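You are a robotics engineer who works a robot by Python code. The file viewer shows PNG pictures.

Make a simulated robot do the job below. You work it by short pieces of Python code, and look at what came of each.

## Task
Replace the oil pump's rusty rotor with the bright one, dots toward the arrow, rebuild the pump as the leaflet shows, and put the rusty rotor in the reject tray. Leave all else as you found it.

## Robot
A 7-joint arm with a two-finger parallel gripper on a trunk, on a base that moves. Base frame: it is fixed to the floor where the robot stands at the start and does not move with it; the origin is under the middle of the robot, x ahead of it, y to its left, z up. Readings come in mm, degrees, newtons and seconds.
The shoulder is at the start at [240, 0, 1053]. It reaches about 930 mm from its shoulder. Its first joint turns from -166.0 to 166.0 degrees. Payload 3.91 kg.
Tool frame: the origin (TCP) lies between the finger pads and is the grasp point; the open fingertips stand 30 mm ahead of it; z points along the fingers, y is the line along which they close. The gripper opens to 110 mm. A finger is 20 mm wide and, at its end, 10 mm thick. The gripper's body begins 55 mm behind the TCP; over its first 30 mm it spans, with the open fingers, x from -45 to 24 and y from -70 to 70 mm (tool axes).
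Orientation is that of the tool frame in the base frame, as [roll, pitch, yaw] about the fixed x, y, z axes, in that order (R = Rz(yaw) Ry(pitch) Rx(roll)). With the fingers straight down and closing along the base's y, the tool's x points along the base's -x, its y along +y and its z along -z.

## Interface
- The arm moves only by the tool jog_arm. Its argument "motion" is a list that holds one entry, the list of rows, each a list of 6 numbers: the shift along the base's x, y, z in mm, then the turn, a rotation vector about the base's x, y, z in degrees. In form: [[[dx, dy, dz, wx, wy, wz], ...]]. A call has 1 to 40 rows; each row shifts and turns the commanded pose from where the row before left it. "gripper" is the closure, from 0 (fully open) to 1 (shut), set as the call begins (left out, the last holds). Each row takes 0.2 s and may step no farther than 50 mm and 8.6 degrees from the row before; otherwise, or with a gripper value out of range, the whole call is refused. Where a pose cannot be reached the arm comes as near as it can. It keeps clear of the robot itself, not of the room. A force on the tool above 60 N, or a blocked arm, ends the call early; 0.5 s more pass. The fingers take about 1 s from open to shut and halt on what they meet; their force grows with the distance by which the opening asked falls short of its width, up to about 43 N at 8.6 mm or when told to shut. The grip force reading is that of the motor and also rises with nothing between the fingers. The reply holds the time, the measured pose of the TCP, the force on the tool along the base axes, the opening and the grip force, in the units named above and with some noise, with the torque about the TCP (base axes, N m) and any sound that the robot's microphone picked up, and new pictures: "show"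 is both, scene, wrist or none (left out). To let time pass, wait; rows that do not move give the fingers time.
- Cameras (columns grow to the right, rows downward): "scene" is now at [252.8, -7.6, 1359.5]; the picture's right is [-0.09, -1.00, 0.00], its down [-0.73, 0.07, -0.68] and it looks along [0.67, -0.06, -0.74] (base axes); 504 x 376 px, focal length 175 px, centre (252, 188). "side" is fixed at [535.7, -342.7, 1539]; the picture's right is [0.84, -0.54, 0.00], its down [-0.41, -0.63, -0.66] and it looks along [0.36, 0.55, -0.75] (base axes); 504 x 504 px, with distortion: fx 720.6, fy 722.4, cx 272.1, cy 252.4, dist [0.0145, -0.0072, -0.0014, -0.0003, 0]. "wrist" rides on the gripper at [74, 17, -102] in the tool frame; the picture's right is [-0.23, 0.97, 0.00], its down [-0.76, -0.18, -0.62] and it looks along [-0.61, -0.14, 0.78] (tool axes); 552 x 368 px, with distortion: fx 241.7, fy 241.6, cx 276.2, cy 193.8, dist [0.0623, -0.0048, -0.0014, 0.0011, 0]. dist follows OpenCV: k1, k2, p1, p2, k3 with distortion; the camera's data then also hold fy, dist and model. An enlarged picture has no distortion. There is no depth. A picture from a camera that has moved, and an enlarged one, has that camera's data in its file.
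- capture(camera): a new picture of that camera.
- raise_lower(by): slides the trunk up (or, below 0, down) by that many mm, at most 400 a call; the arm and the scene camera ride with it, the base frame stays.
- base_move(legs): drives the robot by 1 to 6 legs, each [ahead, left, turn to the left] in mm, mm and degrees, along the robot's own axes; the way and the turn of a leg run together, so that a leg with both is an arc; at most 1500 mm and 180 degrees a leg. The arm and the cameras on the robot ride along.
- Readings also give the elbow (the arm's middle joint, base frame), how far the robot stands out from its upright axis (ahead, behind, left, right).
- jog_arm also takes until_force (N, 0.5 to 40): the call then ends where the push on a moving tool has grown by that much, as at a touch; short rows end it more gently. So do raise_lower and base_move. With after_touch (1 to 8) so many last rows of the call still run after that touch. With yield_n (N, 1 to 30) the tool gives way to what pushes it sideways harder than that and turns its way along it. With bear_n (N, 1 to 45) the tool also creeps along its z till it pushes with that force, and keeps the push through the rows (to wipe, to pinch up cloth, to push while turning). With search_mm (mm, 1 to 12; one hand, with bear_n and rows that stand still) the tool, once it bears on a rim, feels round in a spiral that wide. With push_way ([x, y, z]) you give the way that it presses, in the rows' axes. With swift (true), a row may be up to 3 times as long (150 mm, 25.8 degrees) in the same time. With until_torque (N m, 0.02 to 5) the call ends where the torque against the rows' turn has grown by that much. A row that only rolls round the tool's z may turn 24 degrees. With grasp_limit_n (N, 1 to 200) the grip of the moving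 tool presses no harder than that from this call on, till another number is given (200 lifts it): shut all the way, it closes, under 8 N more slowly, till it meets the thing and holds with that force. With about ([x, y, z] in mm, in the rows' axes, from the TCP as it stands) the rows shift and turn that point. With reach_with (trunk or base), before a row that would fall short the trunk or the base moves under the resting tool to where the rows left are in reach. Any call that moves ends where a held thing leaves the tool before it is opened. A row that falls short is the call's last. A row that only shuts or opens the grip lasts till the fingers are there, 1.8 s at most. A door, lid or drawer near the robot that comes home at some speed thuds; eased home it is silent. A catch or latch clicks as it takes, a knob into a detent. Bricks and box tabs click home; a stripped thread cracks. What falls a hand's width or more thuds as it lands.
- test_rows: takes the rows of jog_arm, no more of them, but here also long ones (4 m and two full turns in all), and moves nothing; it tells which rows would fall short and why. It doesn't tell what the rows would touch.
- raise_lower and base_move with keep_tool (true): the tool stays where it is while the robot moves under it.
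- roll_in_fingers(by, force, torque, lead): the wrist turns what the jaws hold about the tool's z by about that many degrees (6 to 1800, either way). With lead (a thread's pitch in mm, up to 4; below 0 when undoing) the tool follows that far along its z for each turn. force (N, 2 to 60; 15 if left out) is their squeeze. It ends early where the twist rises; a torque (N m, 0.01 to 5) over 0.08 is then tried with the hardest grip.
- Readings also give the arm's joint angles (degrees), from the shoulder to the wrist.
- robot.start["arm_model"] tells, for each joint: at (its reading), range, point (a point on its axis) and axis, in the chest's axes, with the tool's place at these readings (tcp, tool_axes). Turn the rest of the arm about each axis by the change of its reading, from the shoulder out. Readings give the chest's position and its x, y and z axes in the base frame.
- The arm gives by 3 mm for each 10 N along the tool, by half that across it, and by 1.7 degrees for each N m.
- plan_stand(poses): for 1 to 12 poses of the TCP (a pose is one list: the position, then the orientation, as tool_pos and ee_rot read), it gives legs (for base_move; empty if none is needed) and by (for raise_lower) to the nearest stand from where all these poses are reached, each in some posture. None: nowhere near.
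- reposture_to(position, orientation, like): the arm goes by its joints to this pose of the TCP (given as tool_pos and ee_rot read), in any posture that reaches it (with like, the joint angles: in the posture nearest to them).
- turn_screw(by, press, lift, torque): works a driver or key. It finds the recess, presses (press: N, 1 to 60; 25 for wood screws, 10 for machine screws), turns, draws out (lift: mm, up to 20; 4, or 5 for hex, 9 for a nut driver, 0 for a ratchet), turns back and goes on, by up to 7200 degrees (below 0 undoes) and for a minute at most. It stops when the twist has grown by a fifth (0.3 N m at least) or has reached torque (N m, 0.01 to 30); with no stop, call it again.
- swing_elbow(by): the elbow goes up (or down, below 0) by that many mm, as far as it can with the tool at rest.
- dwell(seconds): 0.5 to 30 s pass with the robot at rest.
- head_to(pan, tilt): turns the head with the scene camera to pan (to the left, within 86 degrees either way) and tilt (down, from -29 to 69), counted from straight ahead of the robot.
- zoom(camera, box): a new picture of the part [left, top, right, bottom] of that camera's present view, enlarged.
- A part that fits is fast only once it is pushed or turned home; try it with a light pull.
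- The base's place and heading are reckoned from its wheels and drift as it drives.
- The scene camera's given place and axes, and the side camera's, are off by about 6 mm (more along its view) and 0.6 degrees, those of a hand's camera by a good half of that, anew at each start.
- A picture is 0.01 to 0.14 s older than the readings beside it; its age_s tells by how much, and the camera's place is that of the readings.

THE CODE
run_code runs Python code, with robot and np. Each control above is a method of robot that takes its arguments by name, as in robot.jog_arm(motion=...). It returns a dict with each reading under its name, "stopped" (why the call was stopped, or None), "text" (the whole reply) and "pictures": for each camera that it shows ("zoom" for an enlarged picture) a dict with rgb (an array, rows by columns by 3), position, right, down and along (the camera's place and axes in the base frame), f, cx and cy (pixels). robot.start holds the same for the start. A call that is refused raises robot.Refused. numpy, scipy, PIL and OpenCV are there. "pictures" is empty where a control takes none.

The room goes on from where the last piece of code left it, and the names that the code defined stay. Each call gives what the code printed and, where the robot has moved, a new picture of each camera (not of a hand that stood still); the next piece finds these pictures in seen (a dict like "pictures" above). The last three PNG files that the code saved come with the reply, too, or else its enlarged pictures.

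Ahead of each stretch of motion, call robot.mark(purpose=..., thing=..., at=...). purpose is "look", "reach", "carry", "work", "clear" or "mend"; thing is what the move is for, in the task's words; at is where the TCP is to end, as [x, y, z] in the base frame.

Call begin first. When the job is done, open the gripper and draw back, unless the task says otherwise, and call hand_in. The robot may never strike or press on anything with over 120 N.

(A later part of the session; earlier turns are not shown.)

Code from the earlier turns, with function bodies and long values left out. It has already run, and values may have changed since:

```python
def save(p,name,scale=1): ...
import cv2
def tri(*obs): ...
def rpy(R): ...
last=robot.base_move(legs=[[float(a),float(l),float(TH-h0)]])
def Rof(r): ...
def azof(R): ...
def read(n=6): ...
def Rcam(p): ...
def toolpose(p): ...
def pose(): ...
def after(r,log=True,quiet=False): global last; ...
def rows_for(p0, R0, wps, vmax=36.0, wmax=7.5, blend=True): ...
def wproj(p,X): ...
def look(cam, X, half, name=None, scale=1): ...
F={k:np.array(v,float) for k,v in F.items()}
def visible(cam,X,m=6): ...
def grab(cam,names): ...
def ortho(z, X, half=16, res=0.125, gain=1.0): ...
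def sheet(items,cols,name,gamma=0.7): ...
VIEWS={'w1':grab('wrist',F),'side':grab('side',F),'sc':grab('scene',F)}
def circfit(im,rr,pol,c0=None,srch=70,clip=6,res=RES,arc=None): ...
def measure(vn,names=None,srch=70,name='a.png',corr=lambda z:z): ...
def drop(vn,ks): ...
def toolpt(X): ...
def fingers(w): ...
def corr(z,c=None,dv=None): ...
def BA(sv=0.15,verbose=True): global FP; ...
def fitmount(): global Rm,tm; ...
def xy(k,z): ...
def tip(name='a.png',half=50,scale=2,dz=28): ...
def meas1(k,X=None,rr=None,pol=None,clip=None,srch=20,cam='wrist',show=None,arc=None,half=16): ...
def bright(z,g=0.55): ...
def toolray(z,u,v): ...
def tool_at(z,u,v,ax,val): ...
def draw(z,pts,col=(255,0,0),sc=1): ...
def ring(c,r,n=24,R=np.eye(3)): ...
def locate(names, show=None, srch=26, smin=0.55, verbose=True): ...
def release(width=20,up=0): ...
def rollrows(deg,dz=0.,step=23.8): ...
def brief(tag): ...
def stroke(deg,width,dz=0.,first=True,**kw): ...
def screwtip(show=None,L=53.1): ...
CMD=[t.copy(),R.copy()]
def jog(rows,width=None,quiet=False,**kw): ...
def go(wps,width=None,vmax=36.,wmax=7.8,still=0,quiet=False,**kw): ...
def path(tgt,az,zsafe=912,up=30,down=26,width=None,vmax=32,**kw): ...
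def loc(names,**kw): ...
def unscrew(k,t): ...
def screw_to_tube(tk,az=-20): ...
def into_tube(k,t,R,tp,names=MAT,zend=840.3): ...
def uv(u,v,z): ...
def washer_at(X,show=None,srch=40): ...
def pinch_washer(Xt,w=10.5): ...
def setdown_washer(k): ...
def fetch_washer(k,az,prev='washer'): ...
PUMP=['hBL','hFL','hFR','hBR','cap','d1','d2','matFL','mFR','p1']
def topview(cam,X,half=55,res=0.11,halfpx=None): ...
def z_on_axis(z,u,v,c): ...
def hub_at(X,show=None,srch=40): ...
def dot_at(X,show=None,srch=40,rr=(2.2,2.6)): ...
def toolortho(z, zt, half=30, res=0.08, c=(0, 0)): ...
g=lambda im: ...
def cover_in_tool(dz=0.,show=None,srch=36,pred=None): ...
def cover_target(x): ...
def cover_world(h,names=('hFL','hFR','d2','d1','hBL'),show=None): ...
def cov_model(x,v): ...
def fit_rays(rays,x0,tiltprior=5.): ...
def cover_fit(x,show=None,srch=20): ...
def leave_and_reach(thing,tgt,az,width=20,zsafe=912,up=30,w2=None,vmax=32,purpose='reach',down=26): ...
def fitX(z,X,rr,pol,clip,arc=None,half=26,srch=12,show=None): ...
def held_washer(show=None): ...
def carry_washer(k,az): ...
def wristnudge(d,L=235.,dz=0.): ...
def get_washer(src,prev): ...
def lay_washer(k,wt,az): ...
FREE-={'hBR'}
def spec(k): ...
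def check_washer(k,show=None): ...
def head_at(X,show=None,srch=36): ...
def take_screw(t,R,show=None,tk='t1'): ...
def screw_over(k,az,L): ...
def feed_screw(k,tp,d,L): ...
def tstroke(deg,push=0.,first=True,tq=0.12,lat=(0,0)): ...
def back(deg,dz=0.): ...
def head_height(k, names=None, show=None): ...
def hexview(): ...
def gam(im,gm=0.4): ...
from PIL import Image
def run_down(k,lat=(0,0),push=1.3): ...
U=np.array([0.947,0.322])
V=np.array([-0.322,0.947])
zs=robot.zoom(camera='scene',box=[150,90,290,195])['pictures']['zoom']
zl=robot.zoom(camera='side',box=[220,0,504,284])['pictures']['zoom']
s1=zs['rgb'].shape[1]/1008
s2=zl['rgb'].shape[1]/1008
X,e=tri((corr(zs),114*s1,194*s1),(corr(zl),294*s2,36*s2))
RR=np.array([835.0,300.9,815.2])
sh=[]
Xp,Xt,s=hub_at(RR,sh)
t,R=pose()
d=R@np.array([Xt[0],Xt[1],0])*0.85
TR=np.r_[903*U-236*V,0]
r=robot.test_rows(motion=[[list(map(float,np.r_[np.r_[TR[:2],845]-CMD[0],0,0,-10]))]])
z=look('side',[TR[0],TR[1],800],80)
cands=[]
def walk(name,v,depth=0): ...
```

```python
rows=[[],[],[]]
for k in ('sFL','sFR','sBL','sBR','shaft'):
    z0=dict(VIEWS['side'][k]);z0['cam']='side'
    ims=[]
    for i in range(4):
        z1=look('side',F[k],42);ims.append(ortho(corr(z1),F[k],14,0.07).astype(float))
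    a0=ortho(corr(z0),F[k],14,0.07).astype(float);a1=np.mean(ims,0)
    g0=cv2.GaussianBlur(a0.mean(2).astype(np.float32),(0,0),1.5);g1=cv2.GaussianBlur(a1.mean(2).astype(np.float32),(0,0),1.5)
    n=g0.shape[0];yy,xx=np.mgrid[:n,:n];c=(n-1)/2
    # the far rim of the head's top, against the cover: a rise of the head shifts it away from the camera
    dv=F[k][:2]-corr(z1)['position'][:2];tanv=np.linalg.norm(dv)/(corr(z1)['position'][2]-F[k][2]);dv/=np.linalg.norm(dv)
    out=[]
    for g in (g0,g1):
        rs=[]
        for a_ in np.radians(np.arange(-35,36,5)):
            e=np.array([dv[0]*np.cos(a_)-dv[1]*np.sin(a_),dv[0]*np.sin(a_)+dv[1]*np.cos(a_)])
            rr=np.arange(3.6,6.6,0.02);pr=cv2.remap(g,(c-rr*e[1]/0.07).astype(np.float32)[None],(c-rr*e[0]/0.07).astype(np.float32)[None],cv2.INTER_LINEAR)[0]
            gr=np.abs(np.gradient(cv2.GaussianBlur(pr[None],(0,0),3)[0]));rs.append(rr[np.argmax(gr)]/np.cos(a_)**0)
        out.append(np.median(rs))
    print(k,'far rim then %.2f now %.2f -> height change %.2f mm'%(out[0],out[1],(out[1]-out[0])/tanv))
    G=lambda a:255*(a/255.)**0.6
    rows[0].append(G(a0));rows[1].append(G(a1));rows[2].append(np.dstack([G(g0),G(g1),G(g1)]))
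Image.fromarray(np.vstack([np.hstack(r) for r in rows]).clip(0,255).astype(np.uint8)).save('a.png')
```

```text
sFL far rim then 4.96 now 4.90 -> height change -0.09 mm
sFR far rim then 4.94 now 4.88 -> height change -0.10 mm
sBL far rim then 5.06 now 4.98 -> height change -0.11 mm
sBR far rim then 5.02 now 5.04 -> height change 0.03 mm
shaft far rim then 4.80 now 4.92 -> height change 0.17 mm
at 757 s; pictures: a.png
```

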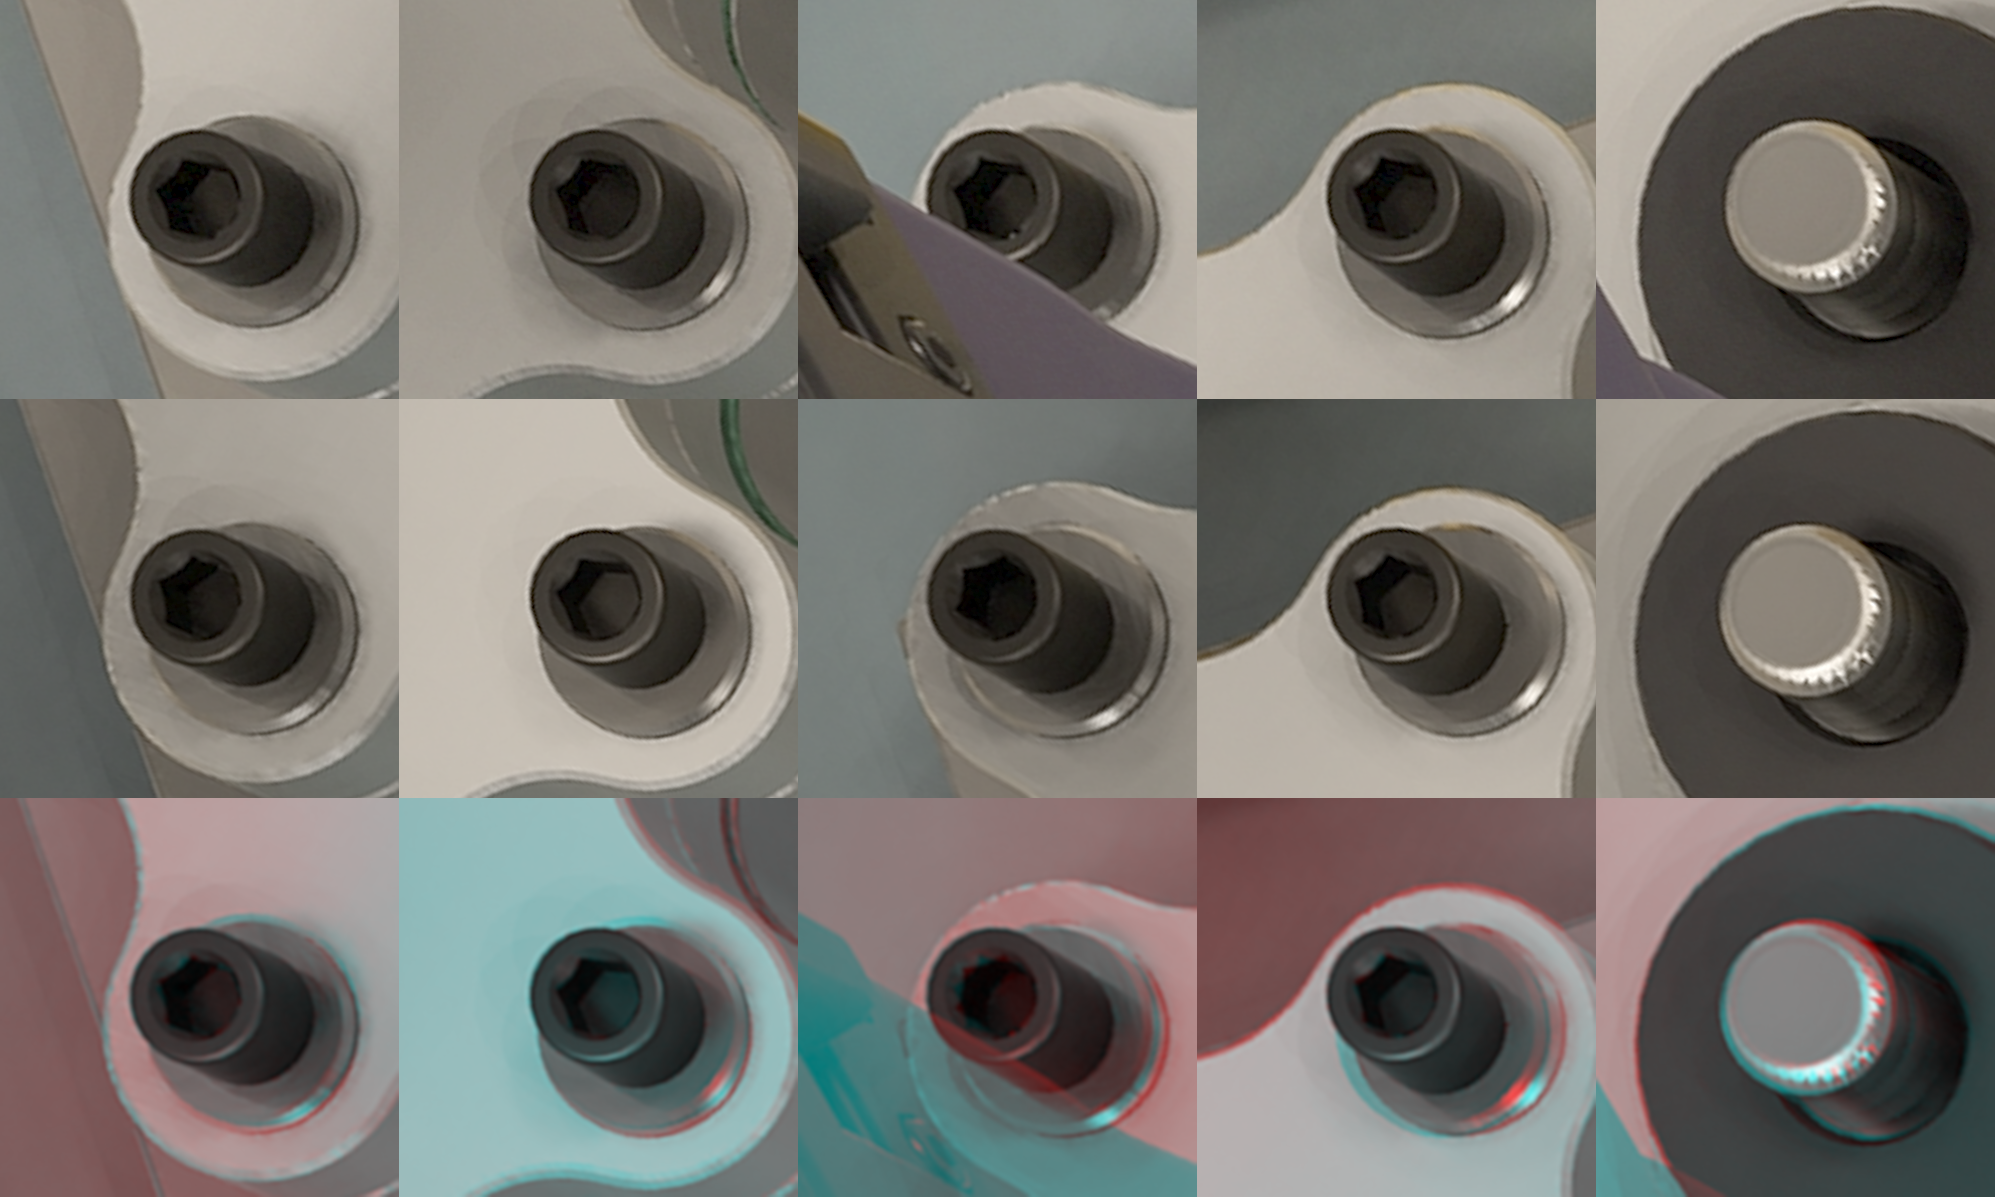

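```python
t,R=CMD;t=t.copy()
END=np.r_[790*U-300*V,1010.]
robot.mark(purpose='clear',thing='rusty rotor',at=END.tolist())
wps=[(t+[0,0,45],R),(np.r_[t[:2]-18*U-8*V,935],R),(END,R)]
rows=rows_for(CMD[0],CMD[1],wps,34.,7.8)
print(robot.test_rows(motion=[[list(map(float,r)) for r in rows]])['text'])
release(38)
assert last['gripper_width']>36 and last['grip_force']<3,last['text']
jog(rows,width=110)
print(last['text'])
z=look('side',[880,50,800],120);Image.fromarray(z['rgb']).resize((1008,1008),Image.LANCZOS).save('a.png')
z=robot.zoom(camera='scene',box=[100,140,360,290])['pictures']['zoom'];Image.fromarray(z['rgb']).resize((z['rgb'].shape[1]*2,z['rgb'].shape[0]*2),Image.LANCZOS).save('b.png')
Image.fromarray(np.hstack([robot.start['pictures']['side']['rgb'],robot.capture(camera='side')['pictures']['side']['rgb']]).astype(np.uint8)).resize((1764,882),Image.LANCZOS).save('c.png')
```

```text
every row is in reach
t 760.3 pos [ 844.94  -29.01 1009.8 ] az -35.2 z [ 0.01  0.   -1.  ] F [-0.2, 0.3, 0.4] T [0.01, 0.01, -0.02] w 110.1 g 0.0 q7 -10.7 stop: None
   > joints allow a turn about the tool's z of: [190.0, -160.0]
time_s: 760.3
tool_pos: [845.4, -30.0, 1010.5]
ee_rot: [180.0, -0.1, -35.0]
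contact_force: [-0.2, 0.3, 0.4]
torque: [0.01, 0.01, -0.02]
gripper_width: 110.1
grip_force: 0.0
joint angles: [-54.1, 108.8, 75.8, 116.0, 67.0, 93.7, -10.7]
elbow: [569.1, 202.2, 1177.6]
joints allow a turn about the tool's z of: [190.0, -160.0]
trunk travel left (down, up): [-568.0, 115.0]
robot x, y, heading: [215.5, -187.6, 19.3]
stands out: [710.0, 340.0, 340.0, 340.0]
chest position: [347.7, -143.4, 1052.6]
chest axes: [[0.944, 0.33, 0.0001], [-0.33, 0.944, 0.0001], [0.0, -0.0001, 1.0]]
head pan, tilt: [-5.3, 47.5]
at 760 s; pictures: scene, wrist, side, a.png, b.png, c.png
```

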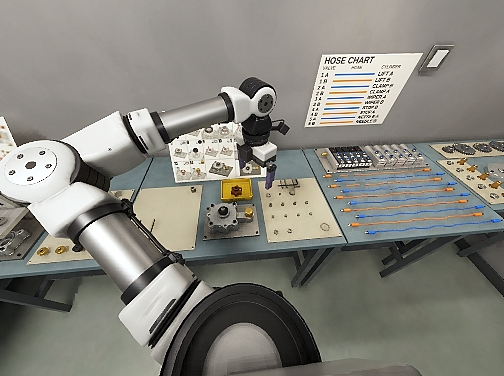

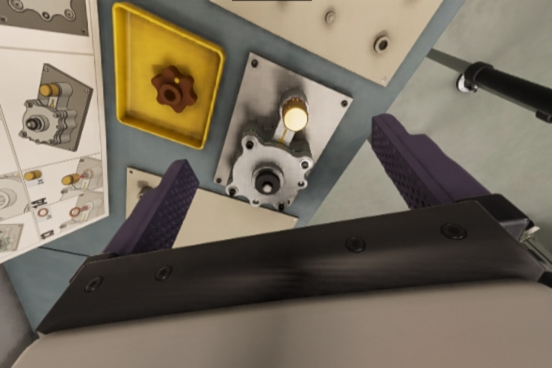

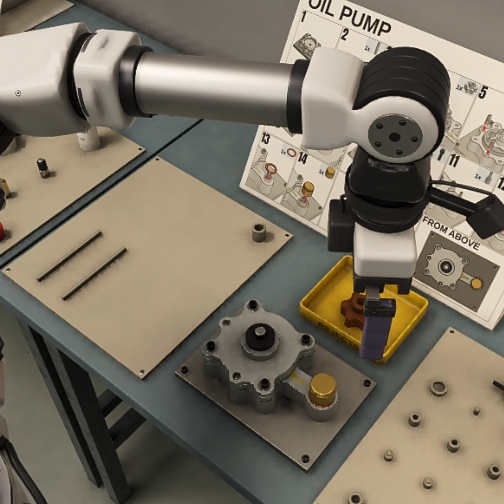

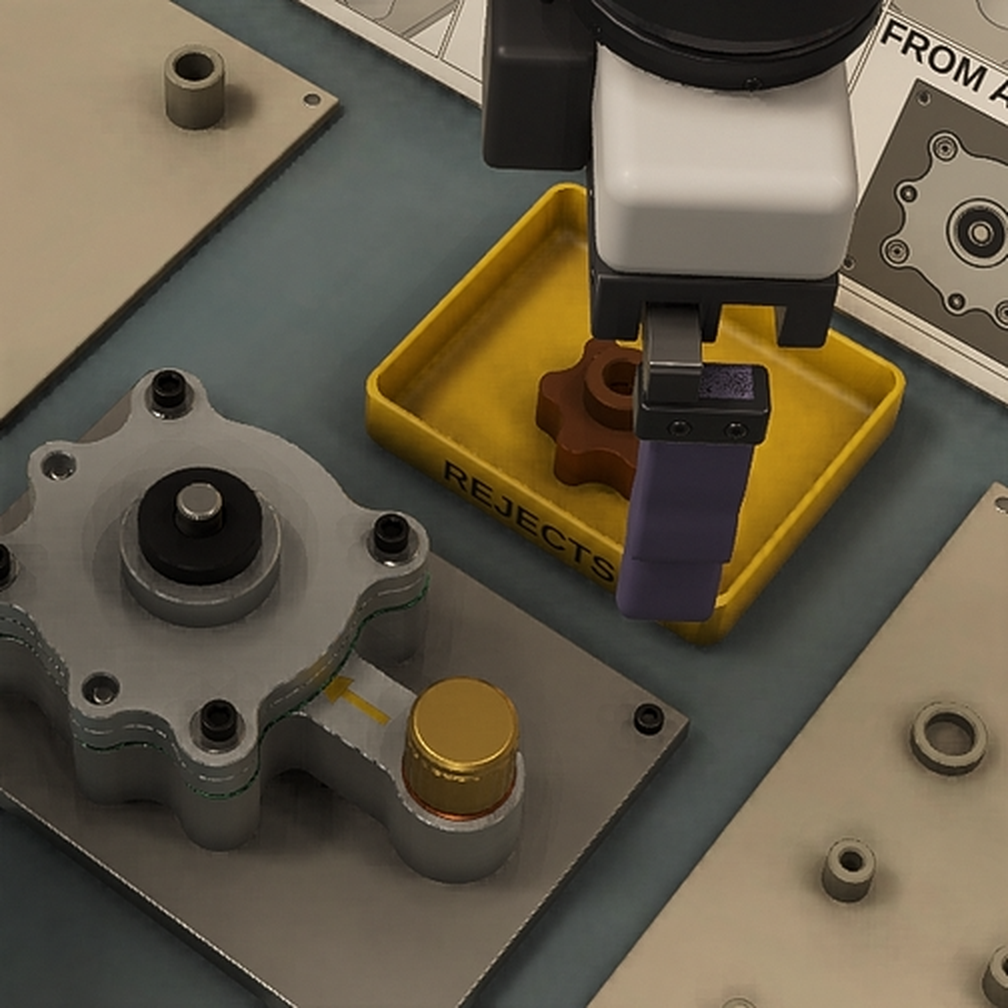

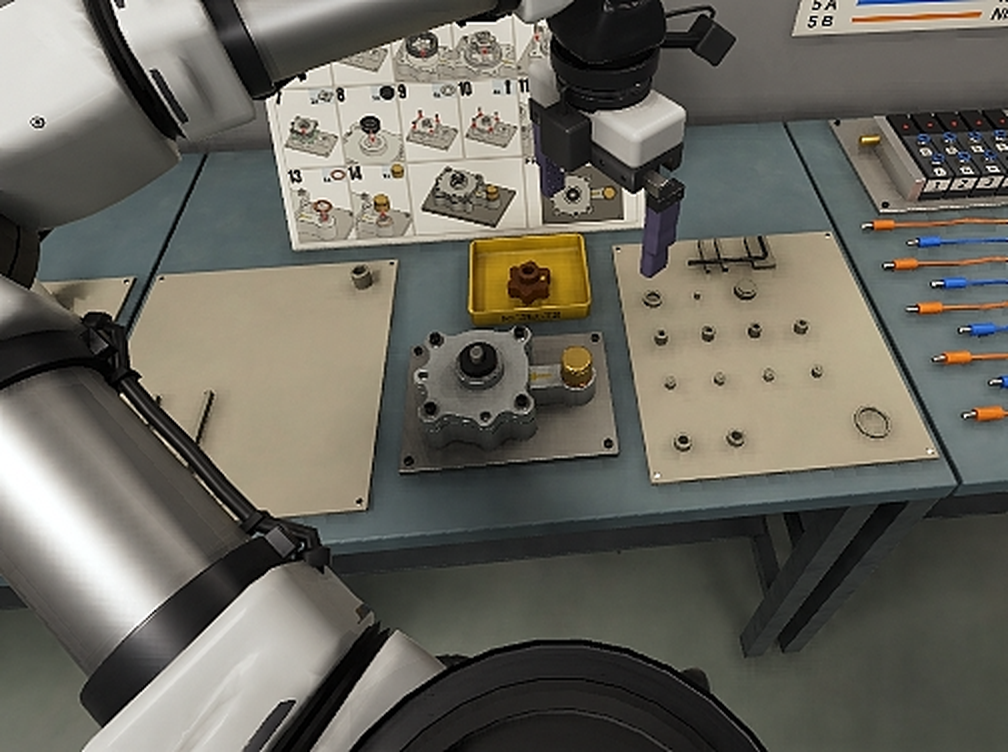

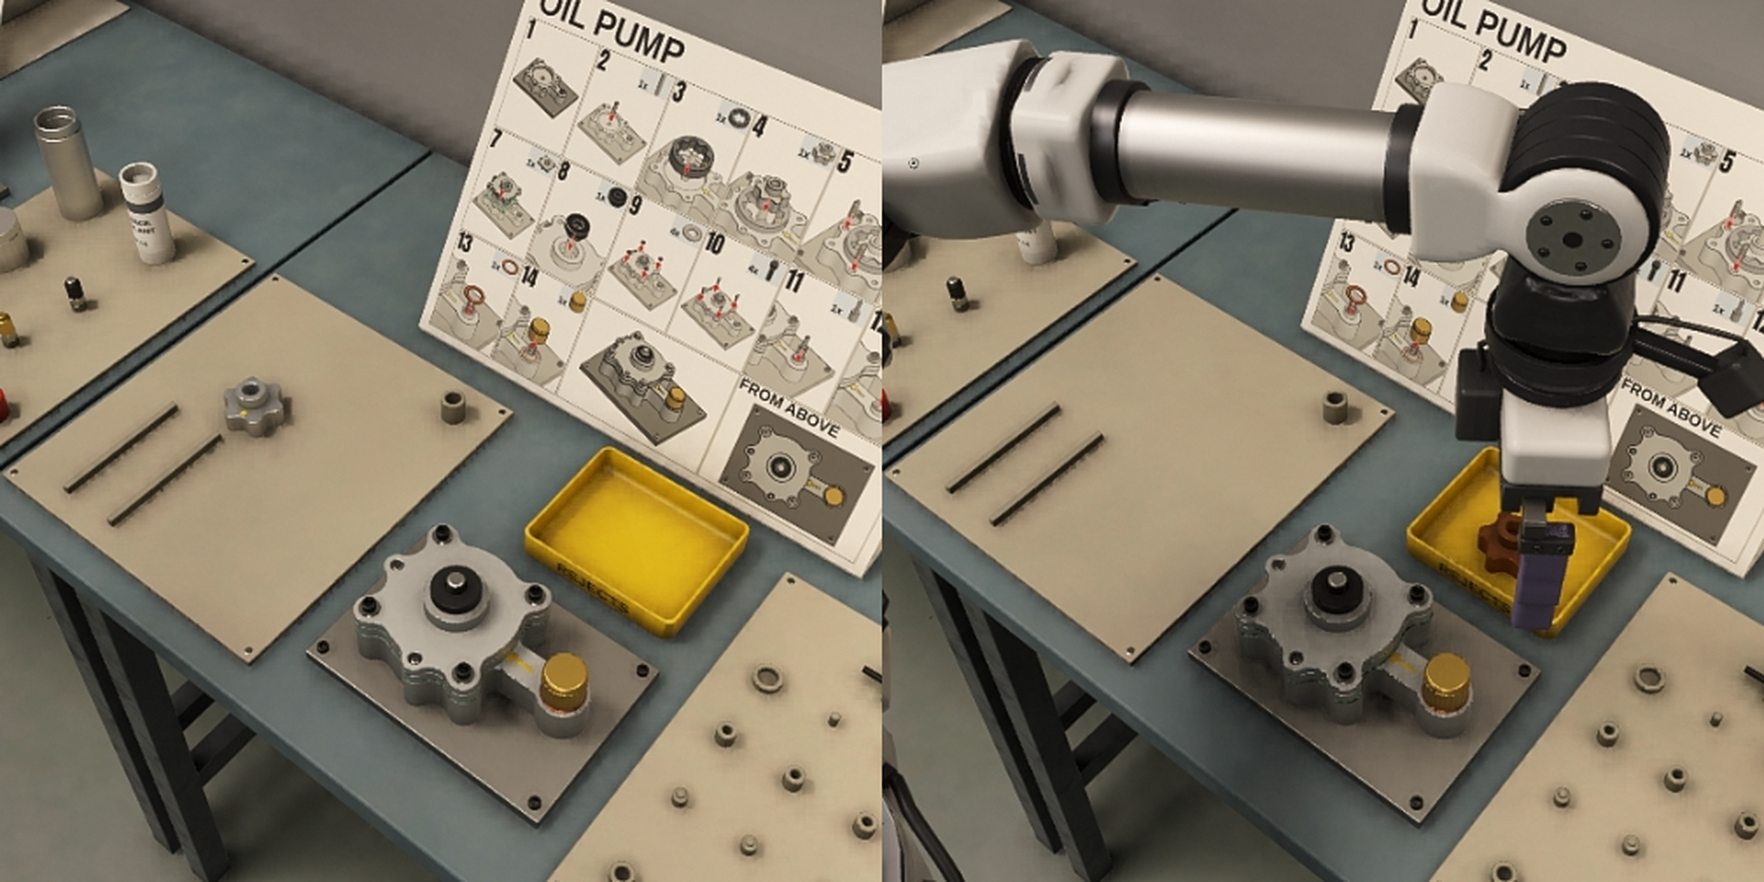

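Request:
hand_in()

```text
Handed in.
```

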